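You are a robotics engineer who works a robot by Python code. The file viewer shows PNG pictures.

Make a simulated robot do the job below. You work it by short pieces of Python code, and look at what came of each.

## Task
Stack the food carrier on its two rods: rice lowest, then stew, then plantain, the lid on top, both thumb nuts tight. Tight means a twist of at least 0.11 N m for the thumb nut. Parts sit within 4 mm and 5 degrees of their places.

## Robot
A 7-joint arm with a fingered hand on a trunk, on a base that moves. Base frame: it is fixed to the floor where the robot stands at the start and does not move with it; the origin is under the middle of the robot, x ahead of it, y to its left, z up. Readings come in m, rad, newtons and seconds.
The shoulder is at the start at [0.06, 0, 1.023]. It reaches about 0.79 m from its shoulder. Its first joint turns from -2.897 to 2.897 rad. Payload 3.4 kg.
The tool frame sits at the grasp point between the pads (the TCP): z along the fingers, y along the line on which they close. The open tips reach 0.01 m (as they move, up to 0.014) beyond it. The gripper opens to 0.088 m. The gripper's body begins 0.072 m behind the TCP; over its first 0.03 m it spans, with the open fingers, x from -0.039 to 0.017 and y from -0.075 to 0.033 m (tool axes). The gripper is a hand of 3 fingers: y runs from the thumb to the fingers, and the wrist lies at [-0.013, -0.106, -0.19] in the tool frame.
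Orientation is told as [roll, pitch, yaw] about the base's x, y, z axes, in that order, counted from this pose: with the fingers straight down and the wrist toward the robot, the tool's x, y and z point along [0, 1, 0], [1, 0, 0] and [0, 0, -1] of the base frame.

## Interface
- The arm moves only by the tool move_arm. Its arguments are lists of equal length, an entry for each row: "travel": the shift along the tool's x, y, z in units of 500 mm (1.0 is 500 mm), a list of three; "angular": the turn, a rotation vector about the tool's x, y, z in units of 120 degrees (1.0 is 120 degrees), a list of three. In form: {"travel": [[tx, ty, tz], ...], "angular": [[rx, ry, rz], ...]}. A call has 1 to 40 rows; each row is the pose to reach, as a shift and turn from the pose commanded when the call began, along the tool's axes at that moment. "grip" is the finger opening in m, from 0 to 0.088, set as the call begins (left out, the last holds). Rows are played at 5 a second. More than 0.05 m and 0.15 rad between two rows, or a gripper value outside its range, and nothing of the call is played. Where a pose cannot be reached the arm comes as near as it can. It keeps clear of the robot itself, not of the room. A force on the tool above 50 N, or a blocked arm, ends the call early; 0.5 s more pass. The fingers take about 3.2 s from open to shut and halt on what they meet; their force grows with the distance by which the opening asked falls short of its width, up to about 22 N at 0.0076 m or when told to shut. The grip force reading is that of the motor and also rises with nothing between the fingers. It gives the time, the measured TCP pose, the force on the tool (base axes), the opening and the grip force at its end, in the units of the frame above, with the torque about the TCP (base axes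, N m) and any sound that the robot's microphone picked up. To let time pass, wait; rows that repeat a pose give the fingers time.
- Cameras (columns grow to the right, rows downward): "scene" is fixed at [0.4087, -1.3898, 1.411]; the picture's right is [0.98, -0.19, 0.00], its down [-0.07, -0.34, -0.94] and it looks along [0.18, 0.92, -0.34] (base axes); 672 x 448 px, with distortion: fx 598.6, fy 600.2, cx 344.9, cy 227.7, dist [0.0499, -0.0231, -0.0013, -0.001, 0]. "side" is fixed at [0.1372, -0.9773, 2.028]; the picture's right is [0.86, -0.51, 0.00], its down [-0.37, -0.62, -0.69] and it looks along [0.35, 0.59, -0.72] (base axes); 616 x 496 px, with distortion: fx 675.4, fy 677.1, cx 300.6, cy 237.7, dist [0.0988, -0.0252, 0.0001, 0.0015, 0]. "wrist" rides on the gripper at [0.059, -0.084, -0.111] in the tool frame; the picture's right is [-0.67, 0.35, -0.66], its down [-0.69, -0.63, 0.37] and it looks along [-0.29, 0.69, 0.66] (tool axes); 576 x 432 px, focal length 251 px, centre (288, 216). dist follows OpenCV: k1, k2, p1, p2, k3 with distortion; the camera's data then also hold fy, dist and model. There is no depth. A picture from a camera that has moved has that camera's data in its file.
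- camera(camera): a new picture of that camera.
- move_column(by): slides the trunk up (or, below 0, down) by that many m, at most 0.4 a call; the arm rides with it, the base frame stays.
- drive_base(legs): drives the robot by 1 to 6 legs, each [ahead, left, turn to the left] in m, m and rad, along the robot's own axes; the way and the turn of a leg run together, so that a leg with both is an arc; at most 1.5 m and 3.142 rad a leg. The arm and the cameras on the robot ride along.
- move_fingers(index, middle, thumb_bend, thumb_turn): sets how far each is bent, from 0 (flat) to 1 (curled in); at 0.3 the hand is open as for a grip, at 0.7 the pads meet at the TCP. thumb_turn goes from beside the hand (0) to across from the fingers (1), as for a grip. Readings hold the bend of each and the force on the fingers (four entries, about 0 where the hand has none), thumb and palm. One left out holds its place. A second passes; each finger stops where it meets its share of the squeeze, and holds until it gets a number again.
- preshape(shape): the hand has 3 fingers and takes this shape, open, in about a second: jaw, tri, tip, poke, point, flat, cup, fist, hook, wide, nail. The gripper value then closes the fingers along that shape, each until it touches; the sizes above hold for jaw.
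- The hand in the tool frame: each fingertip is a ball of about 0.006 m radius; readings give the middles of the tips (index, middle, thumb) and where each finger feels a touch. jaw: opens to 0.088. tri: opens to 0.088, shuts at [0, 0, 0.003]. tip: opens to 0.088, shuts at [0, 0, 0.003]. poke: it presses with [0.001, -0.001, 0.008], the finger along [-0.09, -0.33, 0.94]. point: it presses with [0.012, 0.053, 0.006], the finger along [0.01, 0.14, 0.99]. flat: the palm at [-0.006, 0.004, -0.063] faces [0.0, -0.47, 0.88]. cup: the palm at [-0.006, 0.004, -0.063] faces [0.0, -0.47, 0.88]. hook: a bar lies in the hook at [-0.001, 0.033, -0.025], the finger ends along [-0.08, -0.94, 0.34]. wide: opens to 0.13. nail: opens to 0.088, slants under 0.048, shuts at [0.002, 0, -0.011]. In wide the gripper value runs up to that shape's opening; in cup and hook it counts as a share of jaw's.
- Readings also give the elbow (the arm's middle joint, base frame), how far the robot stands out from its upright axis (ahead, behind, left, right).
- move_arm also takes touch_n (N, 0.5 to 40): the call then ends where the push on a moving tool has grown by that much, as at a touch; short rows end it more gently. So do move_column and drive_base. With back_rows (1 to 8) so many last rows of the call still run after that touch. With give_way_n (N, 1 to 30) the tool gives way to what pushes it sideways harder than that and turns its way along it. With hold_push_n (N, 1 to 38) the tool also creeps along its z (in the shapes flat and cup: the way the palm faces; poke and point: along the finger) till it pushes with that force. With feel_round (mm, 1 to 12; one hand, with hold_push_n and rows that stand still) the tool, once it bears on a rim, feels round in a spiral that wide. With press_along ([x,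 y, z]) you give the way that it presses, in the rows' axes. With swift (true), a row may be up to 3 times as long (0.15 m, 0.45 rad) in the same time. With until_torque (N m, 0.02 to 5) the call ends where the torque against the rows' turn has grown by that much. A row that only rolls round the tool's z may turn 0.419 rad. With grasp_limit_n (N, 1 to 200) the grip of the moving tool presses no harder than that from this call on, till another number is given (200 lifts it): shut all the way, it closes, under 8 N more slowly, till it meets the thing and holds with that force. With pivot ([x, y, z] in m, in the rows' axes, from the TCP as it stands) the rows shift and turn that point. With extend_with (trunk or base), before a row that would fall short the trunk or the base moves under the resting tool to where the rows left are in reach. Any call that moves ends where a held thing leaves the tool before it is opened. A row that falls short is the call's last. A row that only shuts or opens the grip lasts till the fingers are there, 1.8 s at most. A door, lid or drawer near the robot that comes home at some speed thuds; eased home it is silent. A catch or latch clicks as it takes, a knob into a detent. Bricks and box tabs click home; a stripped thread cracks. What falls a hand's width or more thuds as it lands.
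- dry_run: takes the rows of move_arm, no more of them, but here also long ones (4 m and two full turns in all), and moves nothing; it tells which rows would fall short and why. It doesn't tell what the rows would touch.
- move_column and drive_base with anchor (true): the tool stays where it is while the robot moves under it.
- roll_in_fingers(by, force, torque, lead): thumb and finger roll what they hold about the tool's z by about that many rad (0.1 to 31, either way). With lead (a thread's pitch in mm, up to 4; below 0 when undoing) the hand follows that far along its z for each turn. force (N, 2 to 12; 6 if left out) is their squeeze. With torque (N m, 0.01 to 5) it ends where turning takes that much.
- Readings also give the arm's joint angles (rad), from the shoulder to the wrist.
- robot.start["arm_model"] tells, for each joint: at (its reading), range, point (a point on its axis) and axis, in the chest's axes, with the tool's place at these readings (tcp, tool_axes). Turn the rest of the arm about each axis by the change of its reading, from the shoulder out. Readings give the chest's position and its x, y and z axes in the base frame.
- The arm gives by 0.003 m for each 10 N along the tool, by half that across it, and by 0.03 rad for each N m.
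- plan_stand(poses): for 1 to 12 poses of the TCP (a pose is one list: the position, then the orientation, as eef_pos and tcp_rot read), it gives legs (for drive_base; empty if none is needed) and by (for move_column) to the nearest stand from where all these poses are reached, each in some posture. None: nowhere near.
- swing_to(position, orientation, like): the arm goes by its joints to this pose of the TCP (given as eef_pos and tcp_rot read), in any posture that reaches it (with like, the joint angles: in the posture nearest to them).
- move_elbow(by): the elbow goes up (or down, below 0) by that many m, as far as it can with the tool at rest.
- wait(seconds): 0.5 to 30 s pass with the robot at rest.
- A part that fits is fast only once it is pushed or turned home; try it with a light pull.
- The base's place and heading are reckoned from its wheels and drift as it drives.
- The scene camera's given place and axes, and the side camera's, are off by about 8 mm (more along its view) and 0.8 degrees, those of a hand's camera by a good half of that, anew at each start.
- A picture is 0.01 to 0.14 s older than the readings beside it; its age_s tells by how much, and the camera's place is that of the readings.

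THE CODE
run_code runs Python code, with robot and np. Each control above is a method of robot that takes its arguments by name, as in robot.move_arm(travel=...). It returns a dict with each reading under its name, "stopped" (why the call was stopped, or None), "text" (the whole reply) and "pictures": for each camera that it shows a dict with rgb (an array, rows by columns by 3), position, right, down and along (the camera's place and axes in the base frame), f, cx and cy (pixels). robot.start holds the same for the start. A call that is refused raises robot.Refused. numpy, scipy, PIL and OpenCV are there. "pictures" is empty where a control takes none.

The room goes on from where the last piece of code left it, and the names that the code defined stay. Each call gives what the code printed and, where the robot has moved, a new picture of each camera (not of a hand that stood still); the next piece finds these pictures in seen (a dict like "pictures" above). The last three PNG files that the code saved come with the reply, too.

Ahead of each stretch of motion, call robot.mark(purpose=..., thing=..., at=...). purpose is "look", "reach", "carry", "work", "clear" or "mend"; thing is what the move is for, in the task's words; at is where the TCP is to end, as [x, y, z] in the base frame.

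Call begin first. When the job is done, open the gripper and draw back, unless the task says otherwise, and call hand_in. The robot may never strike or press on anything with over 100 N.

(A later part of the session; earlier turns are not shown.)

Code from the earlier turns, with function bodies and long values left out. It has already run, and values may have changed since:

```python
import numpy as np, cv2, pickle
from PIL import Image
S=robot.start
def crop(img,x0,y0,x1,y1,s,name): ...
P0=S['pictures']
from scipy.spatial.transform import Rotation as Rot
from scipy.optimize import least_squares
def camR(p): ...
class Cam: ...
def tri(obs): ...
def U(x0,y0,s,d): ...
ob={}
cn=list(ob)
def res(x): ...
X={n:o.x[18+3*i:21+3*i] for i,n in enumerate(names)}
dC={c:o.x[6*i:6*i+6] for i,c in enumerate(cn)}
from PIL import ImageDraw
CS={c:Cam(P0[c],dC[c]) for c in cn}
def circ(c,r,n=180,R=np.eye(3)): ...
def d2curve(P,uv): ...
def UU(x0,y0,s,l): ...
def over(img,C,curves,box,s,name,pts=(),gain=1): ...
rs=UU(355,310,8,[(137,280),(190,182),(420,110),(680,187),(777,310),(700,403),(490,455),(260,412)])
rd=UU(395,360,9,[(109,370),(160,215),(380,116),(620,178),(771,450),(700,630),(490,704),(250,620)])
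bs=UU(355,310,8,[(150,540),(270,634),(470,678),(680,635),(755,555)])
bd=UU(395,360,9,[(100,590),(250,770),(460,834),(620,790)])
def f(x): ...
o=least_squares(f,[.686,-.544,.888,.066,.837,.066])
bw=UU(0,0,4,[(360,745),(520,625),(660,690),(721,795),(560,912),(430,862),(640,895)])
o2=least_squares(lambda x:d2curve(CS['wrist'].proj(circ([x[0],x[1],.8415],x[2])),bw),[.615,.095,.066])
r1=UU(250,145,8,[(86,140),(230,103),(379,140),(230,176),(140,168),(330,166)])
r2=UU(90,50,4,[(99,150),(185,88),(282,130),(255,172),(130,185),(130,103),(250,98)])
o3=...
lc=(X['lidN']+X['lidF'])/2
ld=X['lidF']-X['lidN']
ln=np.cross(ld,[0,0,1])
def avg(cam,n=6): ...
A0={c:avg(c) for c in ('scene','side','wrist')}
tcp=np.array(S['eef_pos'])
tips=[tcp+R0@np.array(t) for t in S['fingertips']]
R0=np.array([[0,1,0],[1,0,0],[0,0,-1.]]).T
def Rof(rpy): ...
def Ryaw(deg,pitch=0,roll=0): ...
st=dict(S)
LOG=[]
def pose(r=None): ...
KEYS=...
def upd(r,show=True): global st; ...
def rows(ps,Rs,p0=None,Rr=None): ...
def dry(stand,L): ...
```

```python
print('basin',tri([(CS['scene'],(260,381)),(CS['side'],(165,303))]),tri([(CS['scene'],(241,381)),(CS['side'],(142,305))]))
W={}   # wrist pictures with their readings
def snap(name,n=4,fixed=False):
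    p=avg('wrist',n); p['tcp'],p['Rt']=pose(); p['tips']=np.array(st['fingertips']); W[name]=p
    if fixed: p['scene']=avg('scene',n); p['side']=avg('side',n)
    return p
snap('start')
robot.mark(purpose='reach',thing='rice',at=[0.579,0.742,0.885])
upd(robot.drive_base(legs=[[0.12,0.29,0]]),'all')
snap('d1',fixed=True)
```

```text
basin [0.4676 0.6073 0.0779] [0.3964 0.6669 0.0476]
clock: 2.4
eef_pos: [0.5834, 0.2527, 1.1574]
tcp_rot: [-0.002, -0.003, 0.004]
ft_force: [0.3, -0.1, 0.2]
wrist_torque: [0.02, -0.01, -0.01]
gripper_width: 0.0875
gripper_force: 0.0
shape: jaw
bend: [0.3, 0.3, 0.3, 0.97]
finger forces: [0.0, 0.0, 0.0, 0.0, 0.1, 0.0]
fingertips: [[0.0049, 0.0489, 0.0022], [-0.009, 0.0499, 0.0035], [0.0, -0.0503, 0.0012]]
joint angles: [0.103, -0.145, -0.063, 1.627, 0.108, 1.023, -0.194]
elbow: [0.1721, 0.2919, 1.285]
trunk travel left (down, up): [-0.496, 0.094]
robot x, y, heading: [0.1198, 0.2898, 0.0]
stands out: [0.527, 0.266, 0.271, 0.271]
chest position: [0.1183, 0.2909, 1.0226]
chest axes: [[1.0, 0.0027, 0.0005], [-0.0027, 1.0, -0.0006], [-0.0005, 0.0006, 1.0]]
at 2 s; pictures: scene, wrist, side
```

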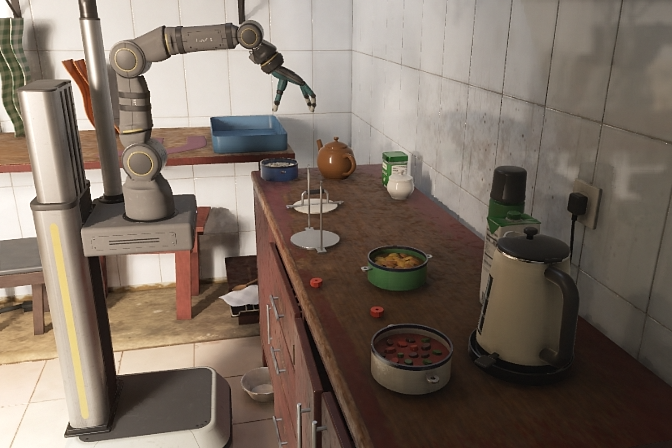

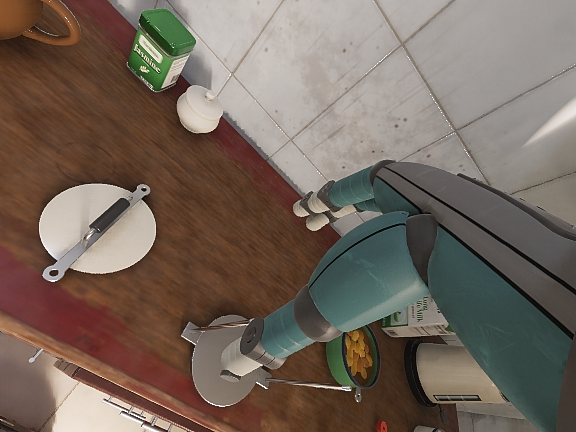

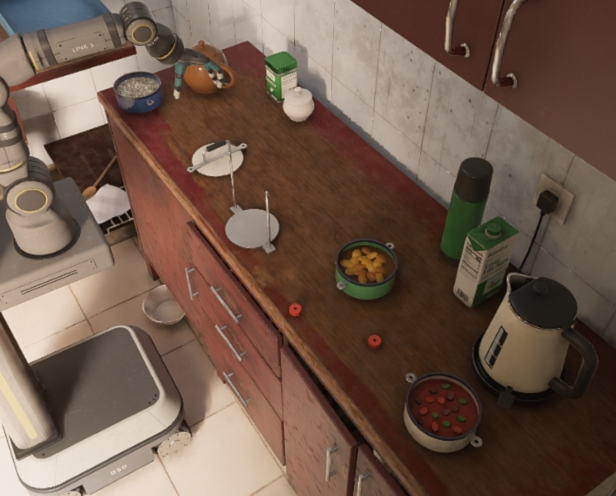

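```python
from scipy.interpolate import BSpline
def path(ctrl,Rend,v=0.2,w=0.55,acc=0.35,p0=None,Rs=None,rot_span=(0,1)):
    """B-spline from the present pose by control points; smooth speed"""
    if p0 is None: p0,Rs=pose()
    P=np.array([p0]+[np.array(c,float) for c in ctrl]); k=min(2,len(P)-1)
    t=np.r_[[0]*k,np.linspace(0,1,len(P)-k+1),[1]*k]; Q=BSpline(t,P,k)(np.linspace(0,1,600))
    s=np.r_[0,np.cumsum(np.linalg.norm(np.diff(Q,axis=0),axis=1)+1e-12)]; L=s[-1]
    rv=Rot.from_matrix(Rs.T@Rend).as_rotvec(); A=np.linalg.norm(rv)/(rot_span[1]-rot_span[0])
    Tc=max(L/v,A/w,1e-3); Ta=min(Tc,max(0.4,min(v,L/Tc)/acc)); n=max(1,int(np.ceil((Tc+Ta)/0.2))); assert n<=40,n
    tt=np.linspace(0,Tc+Ta,1000); vel=np.sin(np.pi/2*np.clip(np.minimum(tt,Tc+Ta-tt)/Ta,0,1))**2; u=np.cumsum(vel);u/=u[-1]
    us=np.interp(np.arange(1,n+1)/n*(Tc+Ta),tt,u)
    ps=[np.array([np.interp(a*L,s,Q[:,i]) for i in range(3)]) for a in us]
    RR=[Rs@Rot.from_rotvec(rv*np.clip((a-rot_span[0])/(rot_span[1]-rot_span[0]),0,1)).as_matrix() for a in us]
    return ps,RR
CMD=[None]
def go(ctrl,Rend=None,v=0.2,w=0.55,acc=0.35,rot_span=(0,1),show=True,hold=0,**kw):
    p0,Rs=CMD[0] if CMD[0] is not None else pose()
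    if Rend is None: Rend=Rs
    ps,RR=path(ctrl,Rend,v,w,acc,p0,Rs,rot_span); ps+= [ps[-1]]*hold; RR+=[RR[-1]]*hold
    r=robot.move_arm(**rows(ps,RR,p0,Rs),**kw); upd(r,show)
    CMD[0]=(ps[-1],RR[-1]) if (r['stopped'] is None and not any(k in kw for k in('hold_push_n','give_way_n'))) else None
    return r
upd(robot.preshape(shape='wide'),'all')
go([(0.58,0.66,1.10),(0.579,0.737,0.97)],Ryaw(6),v=0.22,grip=0.088,show='all')
snap('r1',fixed=True)
```

```text
clock: 3.2
eef_pos: [0.5833, 0.2523, 1.1574]
tcp_rot: [-0.002, -0.003, 0.004]
ft_force: [0.3, -1.3, 0.0]
wrist_torque: [0.0, -0.02, 0.01]
gripper_width: 0.1272
gripper_force: 0.0
shape: wide
bend: [0.14, 0.17, 0.0, 1.0]
finger forces: [0.0, 0.1, 0.1, 0.1, 0.0, 0.0]
fingertips: [[0.0052, 0.0692, -0.0103], [-0.0097, 0.0685, -0.0086], [-0.0017, -0.0697, -0.0121]]
joint angles: [0.103, -0.145, -0.063, 1.627, 0.108, 1.023, -0.195]
elbow: [0.1721, 0.2919, 1.285]
trunk travel left (down, up): [-0.496, 0.094]
robot x, y, heading: [0.1197, 0.2896, 0.0]
stands out: [0.544, 0.266, 0.271, 0.271]
chest position: [0.1182, 0.2906, 1.0226]
chest axes: [[1.0, 0.0028, 0.0005], [-0.0028, 1.0, -0.0005], [-0.0005, 0.0005, 1.0]]
clock: 7.7
eef_pos: [0.5788, 0.7379, 0.9729]
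tcp_rot: [-0.001, 0.001, 0.103]
ft_force: [0.5, -0.2, 1.2]
wrist_torque: [-0.04, -0.04, 0.0]
gripper_width: 0.0819
gripper_force: 0.0
shape: wide
bend: [0.3, 0.3, 0.35, 0.97]
finger forces: [0.0, 0.0, 0.0, 0.0, 0.1, 0.1]
fingertips: [[0.0049, 0.0493, 0.0018], [-0.0097, 0.05, 0.0038], [0.0, -0.0503, 0.0004]]
joint angles: [-0.731, 0.792, 0.429, 1.002, -0.906, 1.094, 1.192]
elbow: [0.3222, 0.4403, 1.1843]
joints allow a turn about the tool's z of: [0.349, -1.571]
trunk travel left (down, up): [-0.496, 0.094]
robot x, y, heading: [0.1197, 0.2897, 0.0]
stands out: [0.526, 0.266, 0.512, 0.271]
chest position: [0.1192, 0.2931, 1.0233]
chest axes: [[1.0, 0.0028, 0.0003], [-0.0028, 1.0, -0.0013], [-0.0003, 0.0013, 1.0]]
at 14 s; pictures: scene, wrist, side
```

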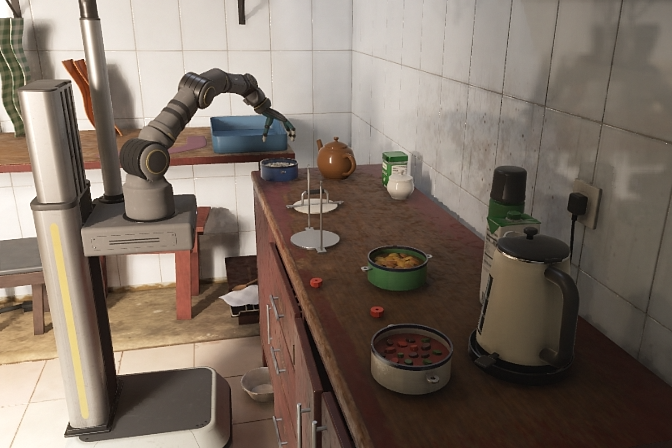

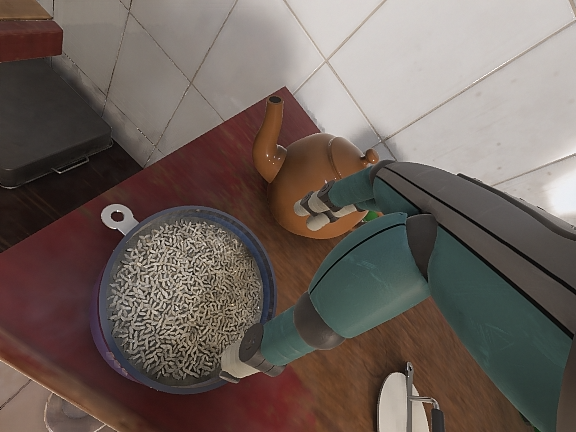

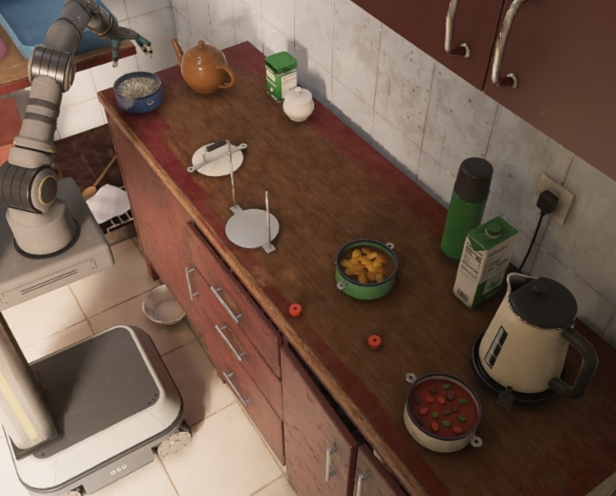

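```python
over(W['r1']['rgb'],None,[],(80,190,300,410),5,'a.png',gain=1.5)
over(W['d1']['rgb'],None,[],(30,170,170,295),7,'b.png',gain=1.1)
over(W['d1']['rgb'],None,[],(170,300,400,432),5,'c.png',gain=1.3)
for k,p in W.items():
    print(k,p['Rt'].T@(p['position']-p['tcp']),Rot.from_matrix(p['Rt'].T@camR(p)).as_rotvec())
```

```text
start [ 0.0594 -0.0838 -0.1122] [-0.7254  0.8201  2.2821]
d1 [ 0.0592 -0.0835 -0.1113] [-0.7248  0.8165  2.2844]
r1 [ 0.0582 -0.0835 -0.1125] [-0.7219  0.8182  2.2833]
at 14 s; pictures: a.png, b.png, c.png
```

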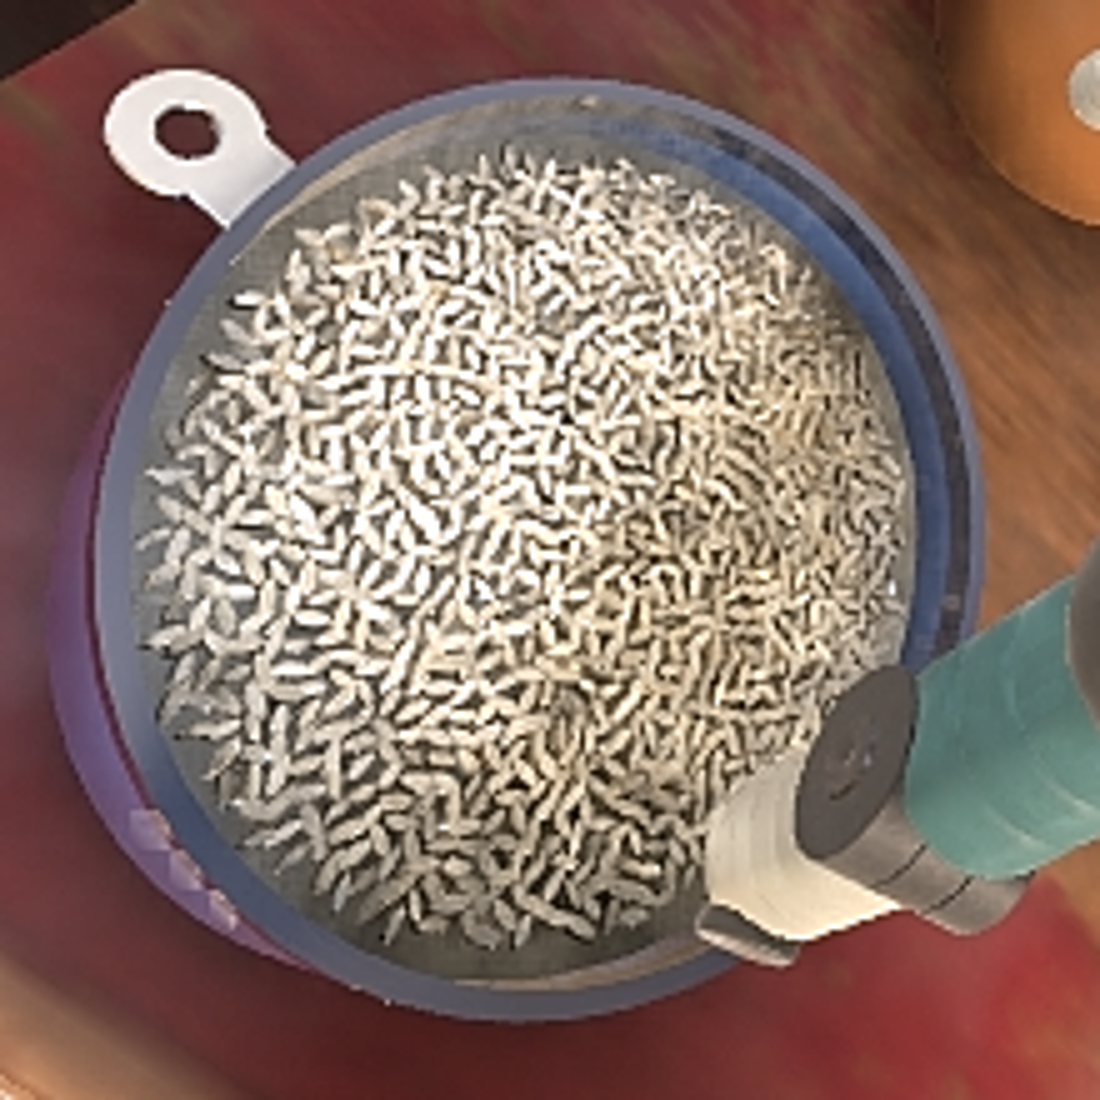

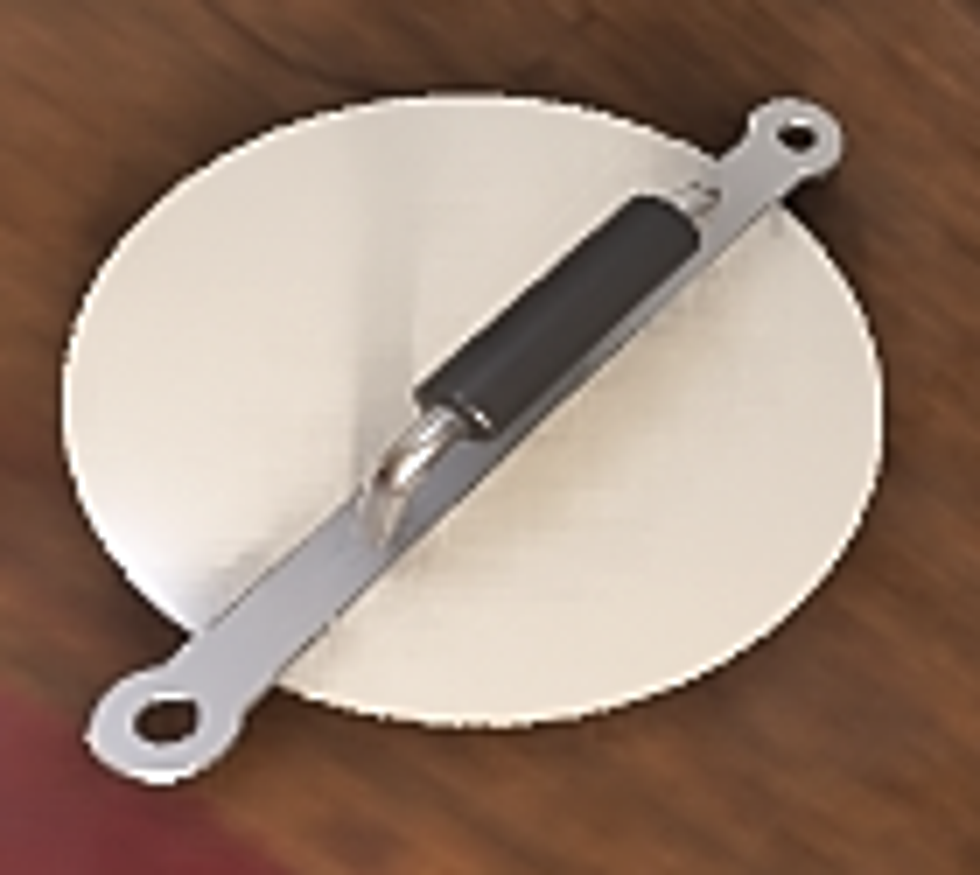

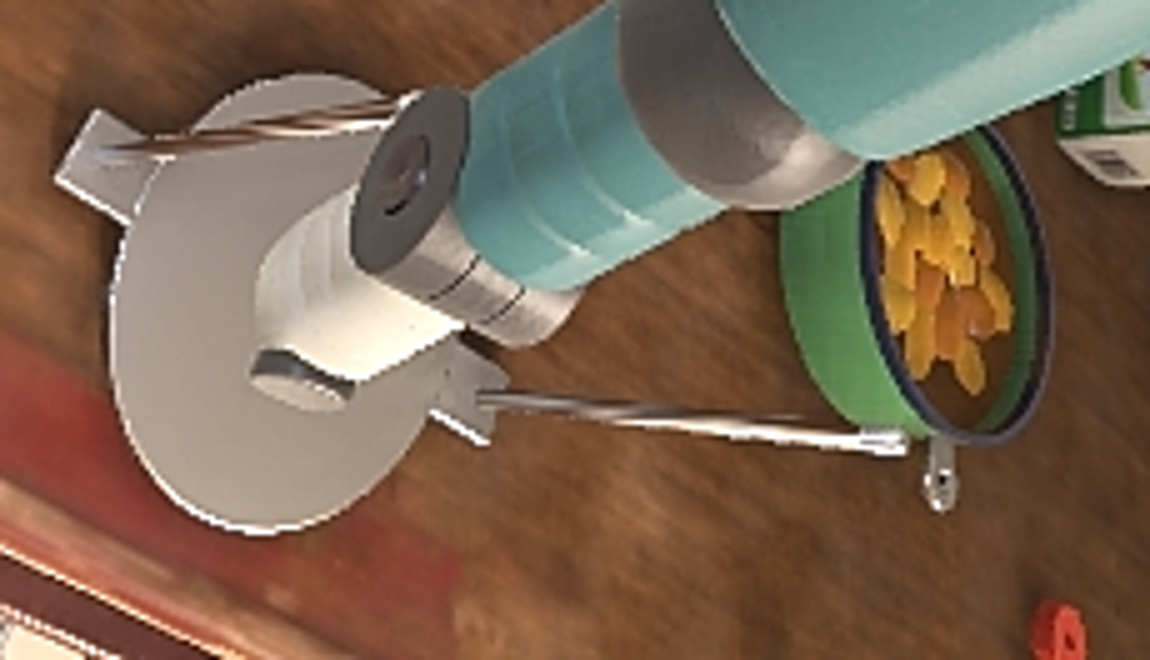

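```python
PAR={}; PRI={}; RES={}
def par(n,v,sig=None):
    PAR[n]=np.atleast_1d(np.array(v,float))
    if sig is not None: PRI[n]=(PAR[n].copy(),np.array(sig,float))
for c in('scene','side'): par(c,np.zeros(6),[.006,.006,.012,.009,.009,.009])
par('wrist',np.zeros(6),[.003,.003,.005,.005,.005,.005])
STAND={0:np.zeros(3),1:np.array([.12,.29,0])}
par('od1',np.zeros(3),[.005,.005,.008])
par('zt',.837,.02);par('a',.0835,.005);par('hb',.004,.001);par('hr',.184,.02);par('he',.04,.01);par('H',.052,.01);par('Ro',.068,.005);par('Ri',.064,.005);par('Rw',.067,.005);par('hf',.035,.02);par('hl',.011,.01);par('hn',.013,.01)
par('rod',[.614,.095,np.radians(93)]);par('rice',[.579,.742,np.radians(96)]);par('stew',[.686,-.544,np.radians(97)]);par('plan',[.766,-.176,np.radians(15)]);par('lid',[.656,.375,np.radians(6.5)]);par('n1',[.576,-.182]);par('n2',[.677,-.339])
def Rz(a): return Rot.from_rotvec([0,0,a]).as_matrix()
def od(q,k):
    if k==0: return np.eye(3),np.zeros(3)
    o=q['od%d'%k]; R=Rz(o[2]); return R,STAND[k]-R@STAND[k]+[o[0],o[1],0]
def cam(q,v):
    if v in('scene','side'): return Cam(P0[v],q[v])
    C=Cam(W[v],q['wrist']+q.get('e_'+v,0)); R,t=od(q,W[v]['stand']); C.R=R@C.R; C.t=R@C.t+t; return C
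def rep(X,k):
    R,t=od(PAR,k); return R.T@(np.asarray(X)-t)
def ear(q,o,s,h): c=q[o]; return np.array([c[0]+s*q['a'][0]*np.cos(c[2]),c[1]+s*q['a'][0]*np.sin(c[2]),q['zt'][0]+q[h][0]])
def ctr(q,o,h): c=q[o]; return np.array([c[0],c[1],q['zt'][0]+(q[h][0] if h else 0)])
PT=dict(Lt=lambda q:ear(q,'rod',1,'hr'),Rt=lambda q:ear(q,'rod',-1,'hr'),Lb=lambda q:ear(q,'rod',1,'hb'),Rb=lambda q:ear(q,'rod',-1,'hb'),
 lidN=lambda q:ear(q,'lid',-1,'hl'),lidF=lambda q:ear(q,'lid',1,'hl'),gN=lambda q:ear(q,'plan',-1,'he'),gF=lambda q:ear(q,'plan',1,'he'),
 sL=lambda q:ear(q,'stew',1,'he'),sR=lambda q:ear(q,'stew',-1,'he'),rL=lambda q:ear(q,'rice',1,'he'),rR=lambda q:ear(q,'rice',-1,'he'),n1=lambda q:ctr(q,'n1','hn'),n2=lambda q:ctr(q,'n2','hn'))
def addpt(v,n,uv,sig=.4,fn=None):
    fn=fn or PT[n]; RES[v,n]=(v,lambda q,C,uv=np.array(uv,float):(C.proj(fn(q))-uv)/sig)
def addcirc(v,n,fn,uv,sig=.5): RES[v,n]=(v,lambda q,C:d2curve(C.proj(fn(q)),uv)/sig)
def view(v,k): W[v]['stand']=k; par('e_'+v,np.zeros(6),[.0003]*3+[.001]*3)
def solve(free=None,keys=None,show=True):
    ks=free or list(PAR); sz=np.cumsum([0]+[len(PAR[k]) for k in ks]); RS={k:RES[k] for k in (keys or RES)}
    def un(x): return {**PAR,**{k:x[sz[i]:sz[i+1]] for i,k in enumerate(ks)}}
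    def f(x):
        q=un(x); Cs={v:cam(q,v) for v in {a for a,b in RS.values()} if v}
        return np.concatenate([(q[k]-PRI[k][0])/PRI[k][1] for k in ks if k in PRI]+[np.ravel(fn(q,Cs.get(v))) for v,fn in RS.values()])
    o=least_squares(f,np.concatenate([PAR[k] for k in ks]),x_scale=1e-3,loss='soft_l1',f_scale=2,max_nfev=30); PAR.update(un(o.x))
    sd=np.sqrt(np.diag(np.linalg.pinv(o.jac.T@o.jac))); SD={k:sd[sz[i]:sz[i+1]] for i,k in enumerate(ks)}
    print('cost',round(o.cost,1),'n',len(o.fun),'bad',{k:np.round(fn(PAR,cam(PAR,v) if v else None),1).tolist() for k,(v,fn) in RS.items() if np.abs(fn(PAR,cam(PAR,v) if v else None)).max()>2.5})
    for k in (ks if show is True else show or []):
        if not k.startswith('e_'): print(k,PAR[k],'+-',SD.get(k))
view('start',0);view('d1',1);view('r1',1)
for c in ob:
    for n,uv in ob[c].items(): addpt('start' if c=='wrist' else c,n,uv,.7 if n in('Lb','Rb','rR') else .4)
addcirc('scene','stewrim',lambda q:circ(ctr(q,'stew','H'),(q['Ro']+q['Ri'])/2),rs,.7);addcirc('side','stewrim',lambda q:circ(ctr(q,'stew','H'),(q['Ro']+q['Ri'])/2),rd,.7)
addcirc('scene','stewbot',lambda q:circ(ctr(q,'stew',0),q['Rw']),bs,.7);addcirc('side','stewbot',lambda q:circ(ctr(q,'stew',0),q['Rw']),bd,.7)
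addcirc('scene','ricerim',lambda q:circ(ctr(q,'rice','H'),(q['Ro']+q['Ri'])/2),r1,.7);addcirc('side','ricerim',lambda q:circ(ctr(q,'rice','H'),(q['Ro']+q['Ri'])/2),r2,.7)
for n,uv in {**U(30,170,7,dict(lidN=(166,719),lidF=(796,134))),**U(170,300,5,dict(Lb=(108,154),Rb=(483,397),Rt=(895,442),gN=(942,483),n1=(1069,641)))}.items(): addpt('d1',n,uv,.7 if n in('Lb','Rb','Rt') else .4)
addpt('r1','rL',UU(80,190,5,(187,131)))
addcirc('r1','Ro',lambda q:circ(ctr(q,'rice','H'),q['Ro']),UU(80,190,5,[(300,162),(560,76),(760,124),(900,260),(986,520),(700,982),(520,1021),(330,977),(96,530),(170,305)]))
addcirc('r1','Ri',lambda q:circ(ctr(q,'rice','H'),q['Ri']),UU(80,190,5,[(570,95),(132,540),(230,268),(500,990),(640,965),(969,530),(165,735)]))
addcirc('r1','food',lambda q:circ(ctr(q,'rice','hf'),q['Ri']+.001),UU(80,190,5,[(916,520),(880,350),(800,240),(908,640)]),1)
addcirc('r1','bot',lambda q:circ(ctr(q,'rice',0),q['Rw']),UU(80,190,5,[(47,610),(70,720),(130,850),(220,932),(70,480)]),1)
solve()
print(rep(ctr(PAR,'rice','H'),1),np.degrees(PAR['rice'][2]-PAR['od1'][2]))
```

```text
cost 418.3 n 195 bad {('d1', 'gN'): [0.8, -2.5], ('d1', 'n1'): [-126.8, 66.4], ('r1', 'Ri'): [0.8, -0.3, -0.0, 2.0, -2.8, -0.3, 0.3]}
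scene [-0.0044 -0.0113  0.0042 -0.0017  0.0005 -0.0053] +- [0.0044 0.0043 0.0068 0.0019 0.0027 0.0034]
side [-0.0005  0.0027  0.0051  0.002  -0.0091  0.0063] +- [0.0044 0.0043 0.0063 0.0026 0.0029 0.003 ]
wrist [ 0.0001  0.0005  0.0053  0.0005 -0.     -0.0015] +- [0.0028 0.0027 0.0043 0.0027 0.0024 0.002 ]
od1 [ 0.0011  0.0019 -0.0039] +- [0.0014 0.0021 0.0024]
zt [0.8392] +- [0.0041]
a [0.0831] +- [0.0004]
hb [0.0031] +- [0.0009]
hr [0.1821] +- [0.0011]
he [0.0391] +- [0.0009]
H [0.0521] +- [0.001]
Ro [0.0688] +- [0.0004]
Ri [0.0651] +- [0.0004]
Rw [0.0675] +- [0.0005]
hf [0.0345] +- [0.0014]
hl [0.0068] +- [0.0013]
hn [0.0121] +- [0.0011]
rod [0.6148 0.0926 1.6184] +- [0.0039 0.0032 0.0045]
rice [0.5805 0.7427 1.6208] +- [0.0046 0.0035 0.0062]
stew [ 0.6858 -0.5428  1.6937] +- [0.0038 0.0039 0.0064]
plan [ 0.7651 -0.1775  0.2454] +- [0.004  0.0034 0.0078]
lid [0.6573 0.3745 0.0938] +- [0.0044 0.0037 0.0053]
n1 [ 0.5783 -0.1828] +- [0.0038 0.0032]
n2 [ 0.6771 -0.3391] +- [0.0039 0.0036]
[0.5777 0.7427 0.8912] 93.0912194582215
at 14 s; pictures: none, as the robot has not moved
```

```python
del RES['d1','n1']; addpt('d1','n2',UU(170,300,5,(1069,641)))
solve(show=['wrist','zt','rice','od1'])
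c=rep(ctr(PAR,'rice','H'),1); yw=np.degrees(PAR['rice'][2]-PAR['od1'][2])-90; print(c,yw)
go([(c[0],c[1],0.905)],Ryaw(yw),v=0.08)
snap('r2',fixed=True); view('r2',1)
C=cam(PAR,'r2')
over(W['r2']['rgb'],C,[circ(ctr(PAR,'rice','H'),PAR['Ro'])],(110,110,400,400),4,'a.png',[PT['rL'](PAR),PT['rR'](PAR)],gain=1.4)
```

```text
cost 31.6 n 195 bad {('r1', 'Ri'): [0.7, -0.3, -0.0, 2.0, -2.8, -0.4, 0.3]}
wrist [-0.0001  0.0009  0.0052  0.0009 -0.0007 -0.0027] +- [0.0028 0.0027 0.0043 0.0026 0.0023 0.0019]
zt [0.8388] +- [0.0041]
rice [0.5783 0.7419 1.6263] +- [0.0045 0.0035 0.0059]
od1 [ 0.0009 -0.0006  0.    ] +- [0.0014 0.002  0.0021]
[0.5774 0.7425 0.8909] 3.182125416601153
{'stopped': None, 'clock': 18.1, 'eef_pos': [0.5775, 0.7419, 0.9062], 'tcp_rot': [-0.004, 0.001, 0.055], 'ft_force': [0.4, 0.0, 0.1], 'wrist_torque': [0.01, 0.0, 0.04], 'gripper_width': 0.0819, 'gripper_force': 0.1, 'finger forces': [0.0, 0.1, 0.1, 0.0, 0.0, 0.1], 'fingertips': [[0.0049, 0.0493, 0.0018], [-0.0097, 0.05, 0.0038], [0.0, -0.0503, 0.0004]]}
  extra {"joints allow a turn about the tool's z of": [0.349, -1.745]}
at 25 s; pictures: scene, wrist, side, a.png
```

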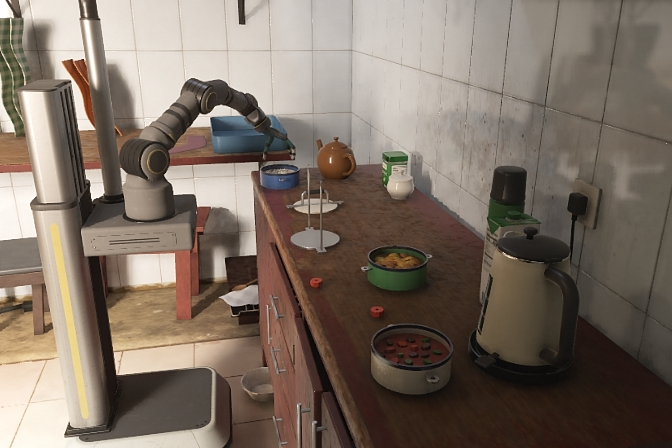

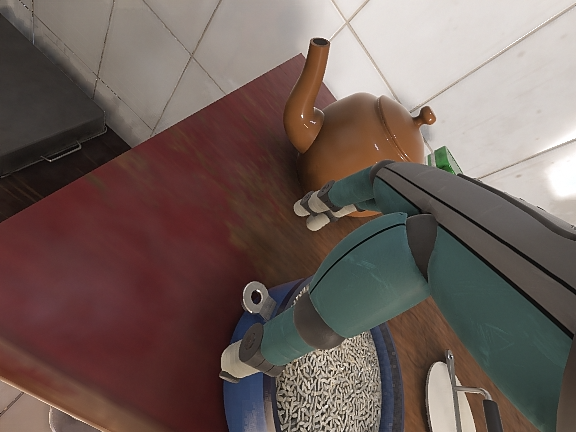

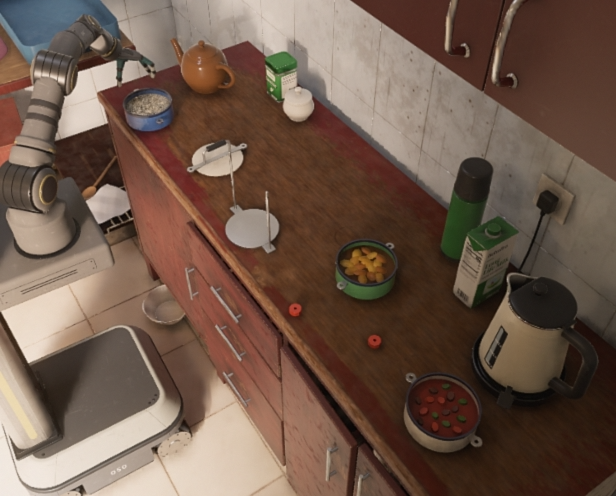

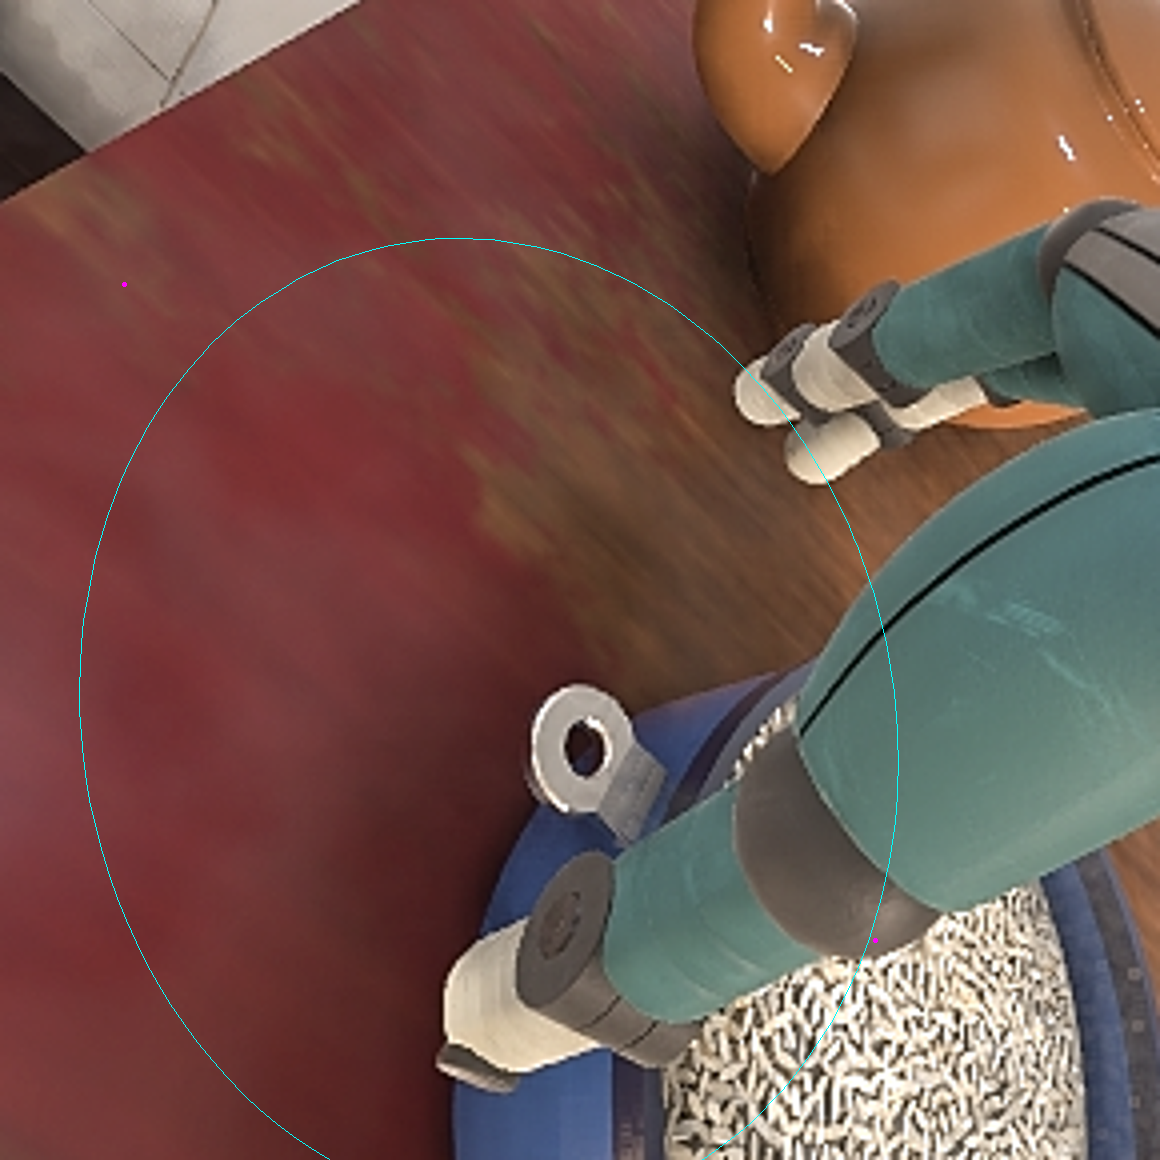

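```python
print(st['text'])
snap('r2b',fixed=True)
for c in('scene','side'):
    a=W['r1'][c]['rgb'].astype(int);b=W['r2b'][c]['rgb'].astype(int)
    Image.fromarray(np.clip(np.abs(a-b)*4,0,255).astype(np.uint8)).save('d_%s.png'%c)
print(np.abs(W['r2']['rgb'].astype(int)-W['r2b']['rgb']).max())
over(W['r2b']['rgb'],None,[],(205,262,425,432),5,'a.png',gain=1.6)
```

```text
clock: 18.1
eef_pos: [0.5775, 0.7419, 0.9062]
tcp_rot: [-0.004, 0.001, 0.055]
ft_force: [0.4, 0.0, 0.1]
wrist_torque: [0.01, 0.0, 0.04]
gripper_width: 0.0819
gripper_force: 0.1
shape: wide
bend: [0.3, 0.3, 0.35, 0.97]
finger forces: [0.0, 0.1, 0.1, 0.0, 0.0, 0.1]
fingertips: [[0.0049, 0.0493, 0.0018], [-0.0097, 0.05, 0.0038], [0.0, -0.0503, 0.0004]]
joint angles: [-0.771, 0.876, 0.36, 1.065, -0.955, 1.004, 1.347]
elbow: [0.3275, 0.4533, 1.1658]
joints allow a turn about the tool's z of: [0.349, -1.745]
trunk travel left (down, up): [-0.496, 0.094]
robot x, y, heading: [0.1197, 0.2897, 0.0]
stands out: [0.525, 0.266, 0.521, 0.271]
chest position: [0.1193, 0.2931, 1.0233]
chest axes: [[1.0, 0.0028, 0.0002], [-0.0028, 1.0, -0.0013], [-0.0002, 0.0013, 1.0]]
127
at 32 s; pictures: d_scene.png, d_side.png, a.png
```

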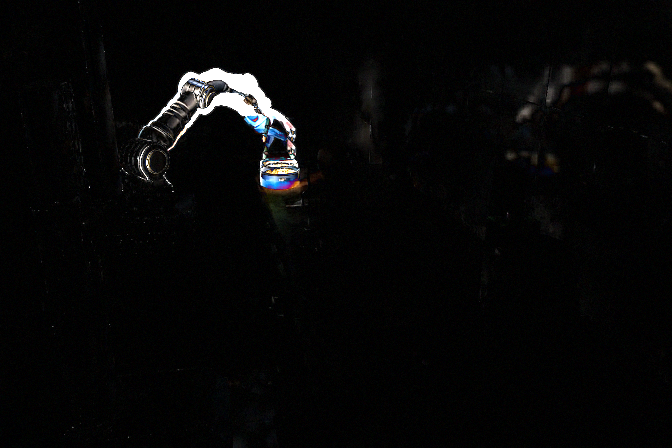

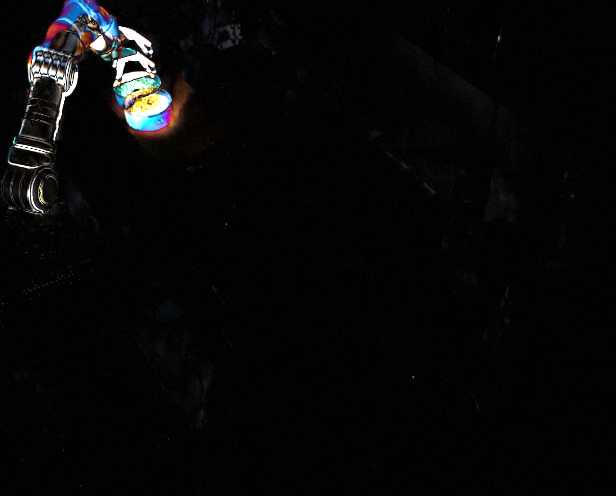

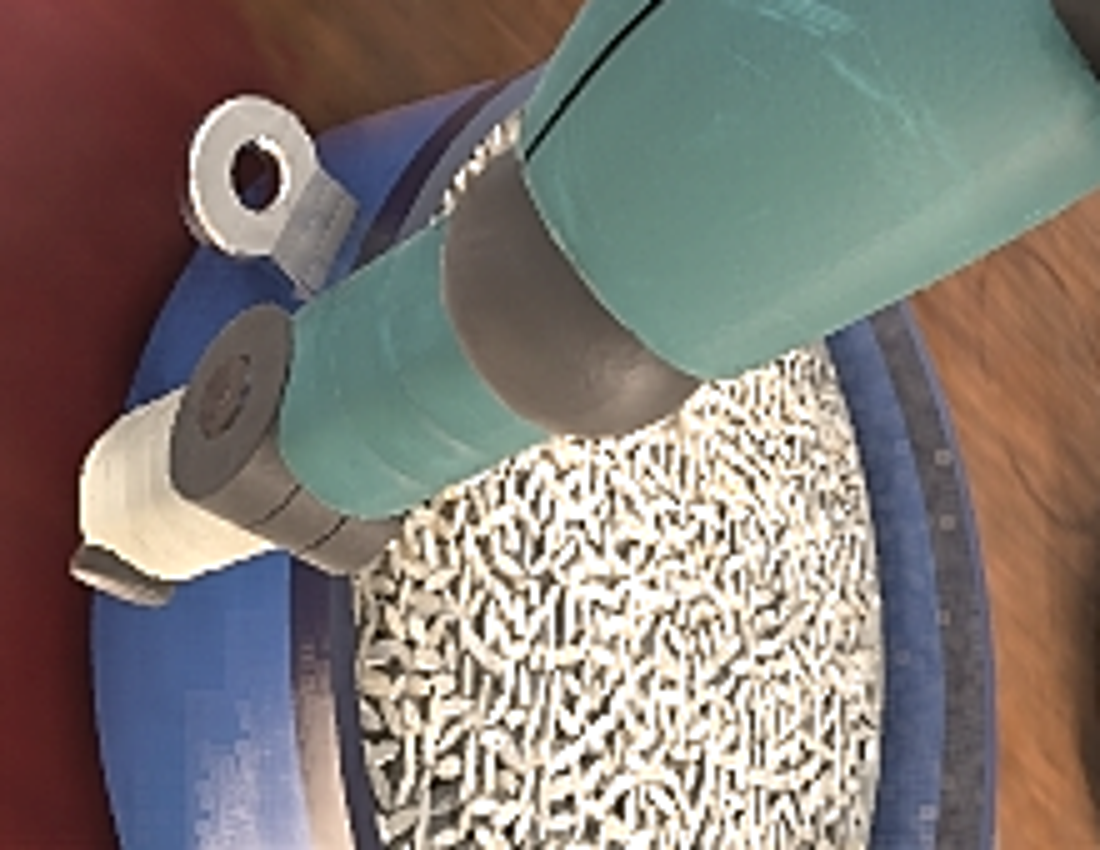

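```python
view('r2b',1); par('rice2',[.57,.64,1.62])
addpt('r2b','rL',UU(205,262,5,(261,174)),fn=lambda q:ear(q,'rice2',1,'he'))
addcirc('r2b','Ro',lambda q:circ(ctr(q,'rice2','H'),q['Ro']),UU(205,262,5,[(912,305),(962,450),(995,680),(990,840),(328,600),(335,730),(352,840),(440,170)]),.7)
addcirc('r2b','Ri',lambda q:circ(ctr(q,'rice2','H'),q['Ri']),UU(205,262,5,[(354,590),(361,730),(378,840)]),.7)
addcirc('r2b','food',lambda q:circ(ctr(q,'rice2','hf'),q['Ri']+.001),UU(205,262,5,[(828,345),(870,500),(884,660),(872,840)]),1)
addcirc('r2b','bot',lambda q:circ(ctr(q,'rice2',0),q['Rw']),UU(205,262,5,[(92,640),(98,750),(115,845),(135,370),(185,270)]),.7)
solve(show=['wrist','zt','rice2','od1','H','he','hf','Ri','Ro'])
p=avg('wrist',2); print(np.abs(p['rgb'].astype(int)-W['r2b']['rgb']).max())
over(W['r2b']['side']['rgb'],cam(PAR,'side'),[circ(ctr(PAR,'rice2','H'),PAR['Ro'])],(100,40,200,140),8,'a.png',[ear(PAR,'rice2',s,'he') for s in(1,-1)],gain=1.4)
```

```text
cost 35.1 n 229 bad {('r1', 'Ri'): [0.6, -0.5, -0.1, 1.7, -3.0, -0.5, 0.1]}
wrist [-0.0001  0.0009  0.0051  0.0002 -0.0012 -0.003 ] +- [0.0028 0.0027 0.0043 0.0025 0.0022 0.0019]
zt [0.8387] +- [0.004]
rice2 [0.5709 0.6458 1.57  ] +- [0.0043 0.0033 0.0077]
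od1 [ 0.0009 -0.0009  0.0001] +- [0.0013 0.0019 0.0021]
H [0.0524] +- [0.0008]
he [0.0392] +- [0.0008]
hf [0.0347] +- [0.001]
Ri [0.0651] +- [0.0003]
Ro [0.0687] +- [0.0003]
44
at 35 s; pictures: a.png
```

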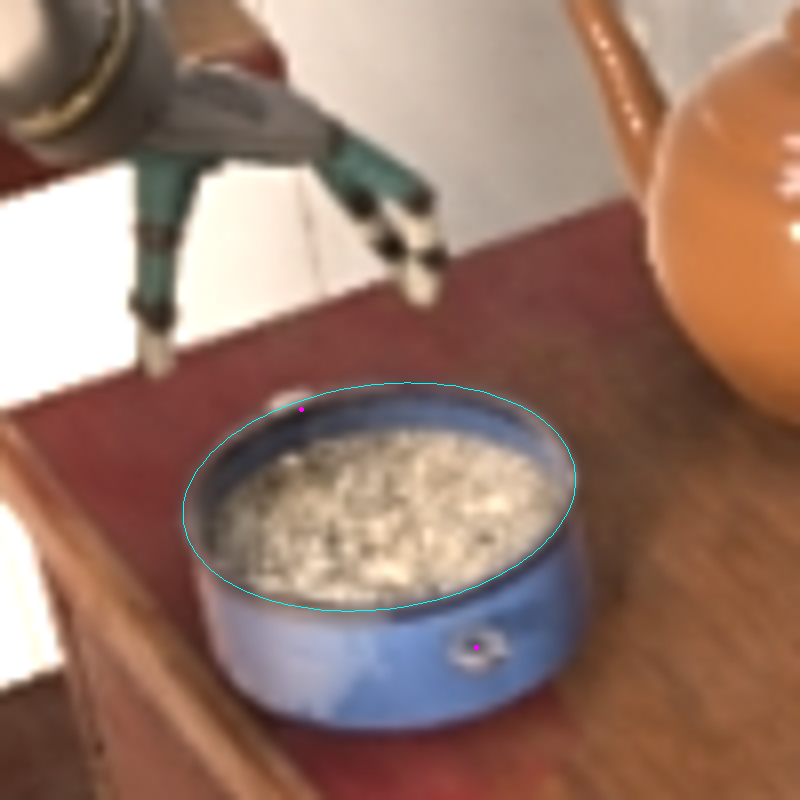

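```python
addpt('side','r2R',UU(100,40,8,(477,649)),fn=lambda q:ear(q,'rice2',-1,'he'))
c=rep(ctr(PAR,'rice2','H'),1); yw=np.degrees(PAR['rice2'][2]-PAR['od1'][2])-90; print(c,yw)
robot.mark(purpose='reach',thing='rice',at=[c[0],c[1],0.882])
go([(0.576,0.725,0.925),(c[0],c[1]+0.005,0.927),(c[0],c[1],0.905)],Ryaw(yw),v=0.1)
snap('r3',fixed=True); view('r3',1)
C=cam(PAR,'r3')
over(W['r3']['rgb'],C,[circ(ctr(PAR,'rice2','H'),PAR['Ro'])],(110,150,370,420),4,'a.png',[ear(PAR,'rice2',s,'he') for s in(1,-1)],gain=1.4)
```

```text
[0.57   0.6467 0.8912] -0.05157807428412298
{'stopped': None, 'clock': 37.4, 'eef_pos': [0.5702, 0.6459, 0.9069], 'tcp_rot': [0.005, 0.001, 0.004], 'ft_force': [-0.3, 0.5, -1.0], 'wrist_torque': [0.03, 0.01, 0.01], 'gripper_width': 0.0819, 'gripper_force': 0.1, 'finger forces': [0.0, 0.1, 0.0, 0.0, 0.0, 0.0], 'fingertips': [[0.0049, 0.0493, 0.0018], [-0.0097, 0.05, 0.0038], [0.0, -0.0503, 0.0004]]}
  extra {"joints allow a turn about the tool's z of": [1.222, -2.443]}
at 44 s; pictures: scene, wrist, side, a.png
```

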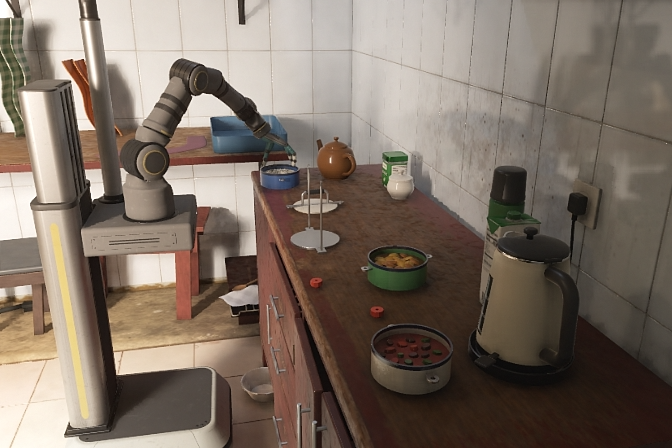

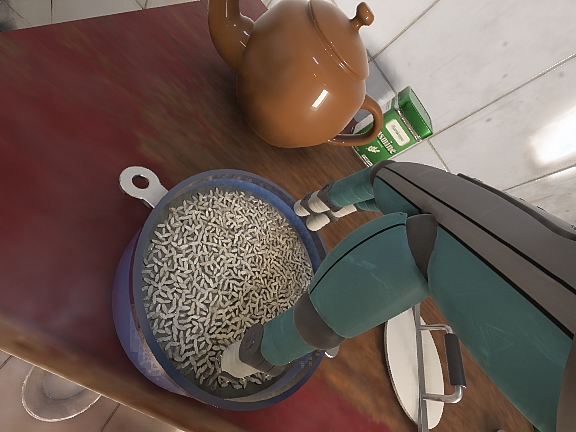

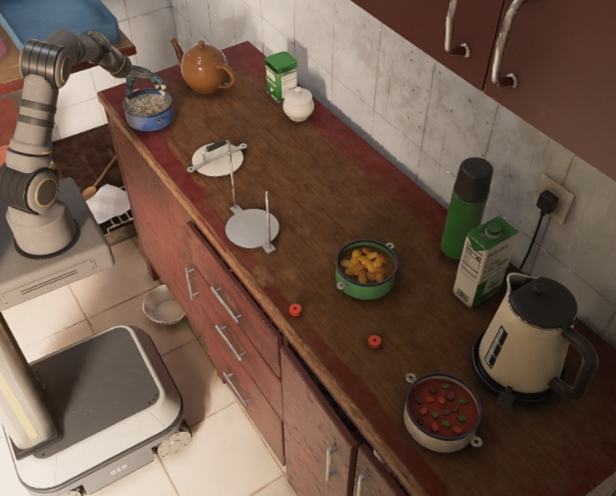

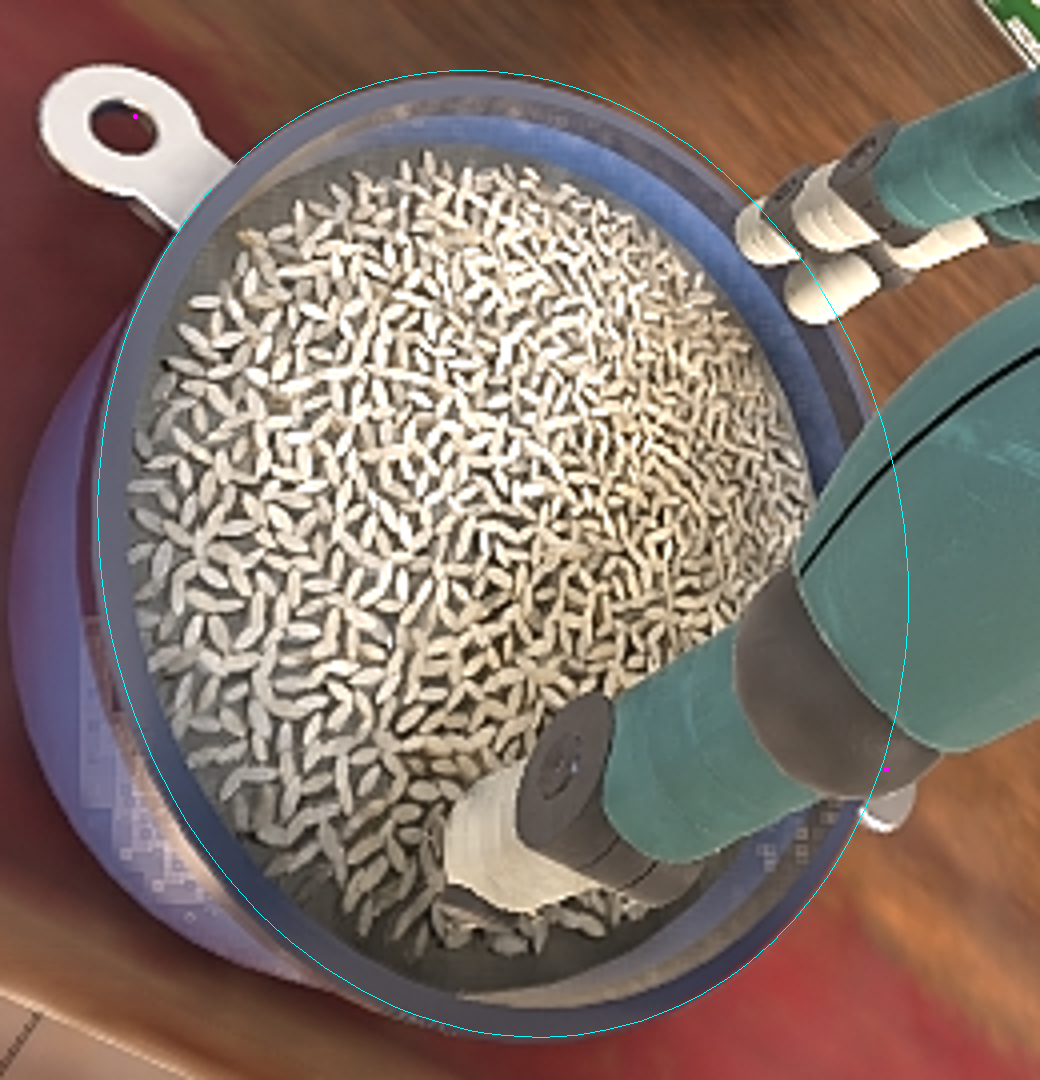

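```python
def view(v,k): W[v]['stand']=k; par('e_'+v,np.zeros(6),[.0005]*3+[.002]*3)
for k in list(PRI):
    if k.startswith('e_'): PRI[k]=(np.zeros(6),np.array([.0005]*3+[.002]*3))
addpt('r3','rL',UU(110,150,4,(124,127)),fn=lambda q:ear(q,'rice2',1,'he'))
addcirc('r3','Ro',lambda q:circ(ctr(q,'rice2','H'),q['Ro']),UU(110,150,4,[(236,163),(178,232),(450,75),(640,128),(92,520),(130,730),(320,975),(540,1043),(720,990),(860,812),(872,410)]),.6)
addcirc('r3','food',lambda q:circ(ctr(q,'rice2','hf'),q['Ri']+.001),UU(110,150,4,[(460,143),(620,200),(740,320),(810,470)]),1)
addcirc('r3','bot',lambda q:circ(ctr(q,'rice2',0),q['Rw']),UU(110,150,4,[(8,600),(35,735),(110,865),(220,950),(50,410)]),1)
solve(show=['wrist','zt','rice2','od1','H','he','hf','Ri','Ro'])
for k,p in W.items():
    print(k,p['Rt'].T@(p['position']-p['tcp']),Rot.from_matrix(p['Rt'].T@camR(p)).as_rotvec())
c=rep(ctr(PAR,'rice2','H'),1); yw=np.degrees(PAR['rice2'][2]-PAR['od1'][2])-90; print(c,yw)
go([(c[0],c[1],0.8815)],Ryaw(yw),v=0.03,grip=0.096,touch_n=3,hold=2,show='all')
snap('r4',fixed=True)
over(W['r4']['rgb'],None,[],(130,130,390,400),4,'a.png',gain=1.4)
```

```text
cost 45.4 n 259 bad {('r1', 'Ri'): [0.6, -0.5, -0.1, 1.7, -3.1, -0.6, 0.1]}
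wrist [-0.0005  0.0005  0.0052  0.0002 -0.0003 -0.0021] +- [0.0028 0.0027 0.0043 0.0026 0.0022 0.002 ]
zt [0.8376] +- [0.0038]
rice2 [0.5717 0.647  1.5771] +- [0.0045 0.0035 0.0059]
od1 [ 0.0017 -0.0001  0.0001] +- [0.0017 0.0022 0.0027]
H [0.0528] +- [0.0007]
he [0.0396] +- [0.0007]
hf [0.0347] +- [0.0008]
Ri [0.0653] +- [0.0003]
Ro [0.0688] +- [0.0003]
start [ 0.0594 -0.0838 -0.1122] [-0.7254  0.8201  2.2821]
d1 [ 0.0592 -0.0835 -0.1113] [-0.7248  0.8165  2.2844]
r1 [ 0.0582 -0.0835 -0.1125] [-0.7219  0.8182  2.2833]
r2 [ 0.0576 -0.0824 -0.1125] [-0.7229  0.8181  2.2831]
r2b [ 0.0576 -0.0824 -0.1125] [-0.7228  0.8181  2.2831]
r3 [ 0.0589 -0.0838 -0.1102] [-0.732   0.8172  2.2892]
[0.5701 0.6471 0.8904] 0.3558000662304863
clock: 47.5
eef_pos: [0.5712, 0.6456, 0.8814]
tcp_rot: [0.003, -0.001, 0.003]
ft_force: [0.2, -0.2, 0.7]
mean force: [0.0, 0.26, -0.37]
wrist_torque: [0.01, 0.0, -0.01]
gripper_width: 0.0946
gripper_force: 0.1
shape: wide
bend: [0.29, 0.28, 0.18, 0.97]
finger forces: [0.0, 0.0, 0.0, 0.1, 0.0, 0.0]
fingertips: [[0.0052, 0.051, 0.0016], [-0.0092, 0.0542, 0.0015], [0.0004, -0.0543, -0.0006]]
joint angles: [-0.62, 0.6, 0.325, 1.602, -1.03, 0.777, 1.553]
elbow: [0.3139, 0.3985, 1.2193]
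joints allow a turn about the tool's z of: [1.222, -2.443]
trunk travel left (down, up): [-0.496, 0.094]
robot x, y, heading: [0.1197, 0.2897, 0.0]
stands out: [0.519, 0.266, 0.432, 0.271]
chest position: [0.1175, 0.2903, 1.0223]
chest axes: [[1.0, 0.0028, 0.0003], [-0.0028, 1.0, -0.0012], [-0.0003, 0.0011, 1.0]]
at 48 s; pictures: scene, wrist, side, a.png
```

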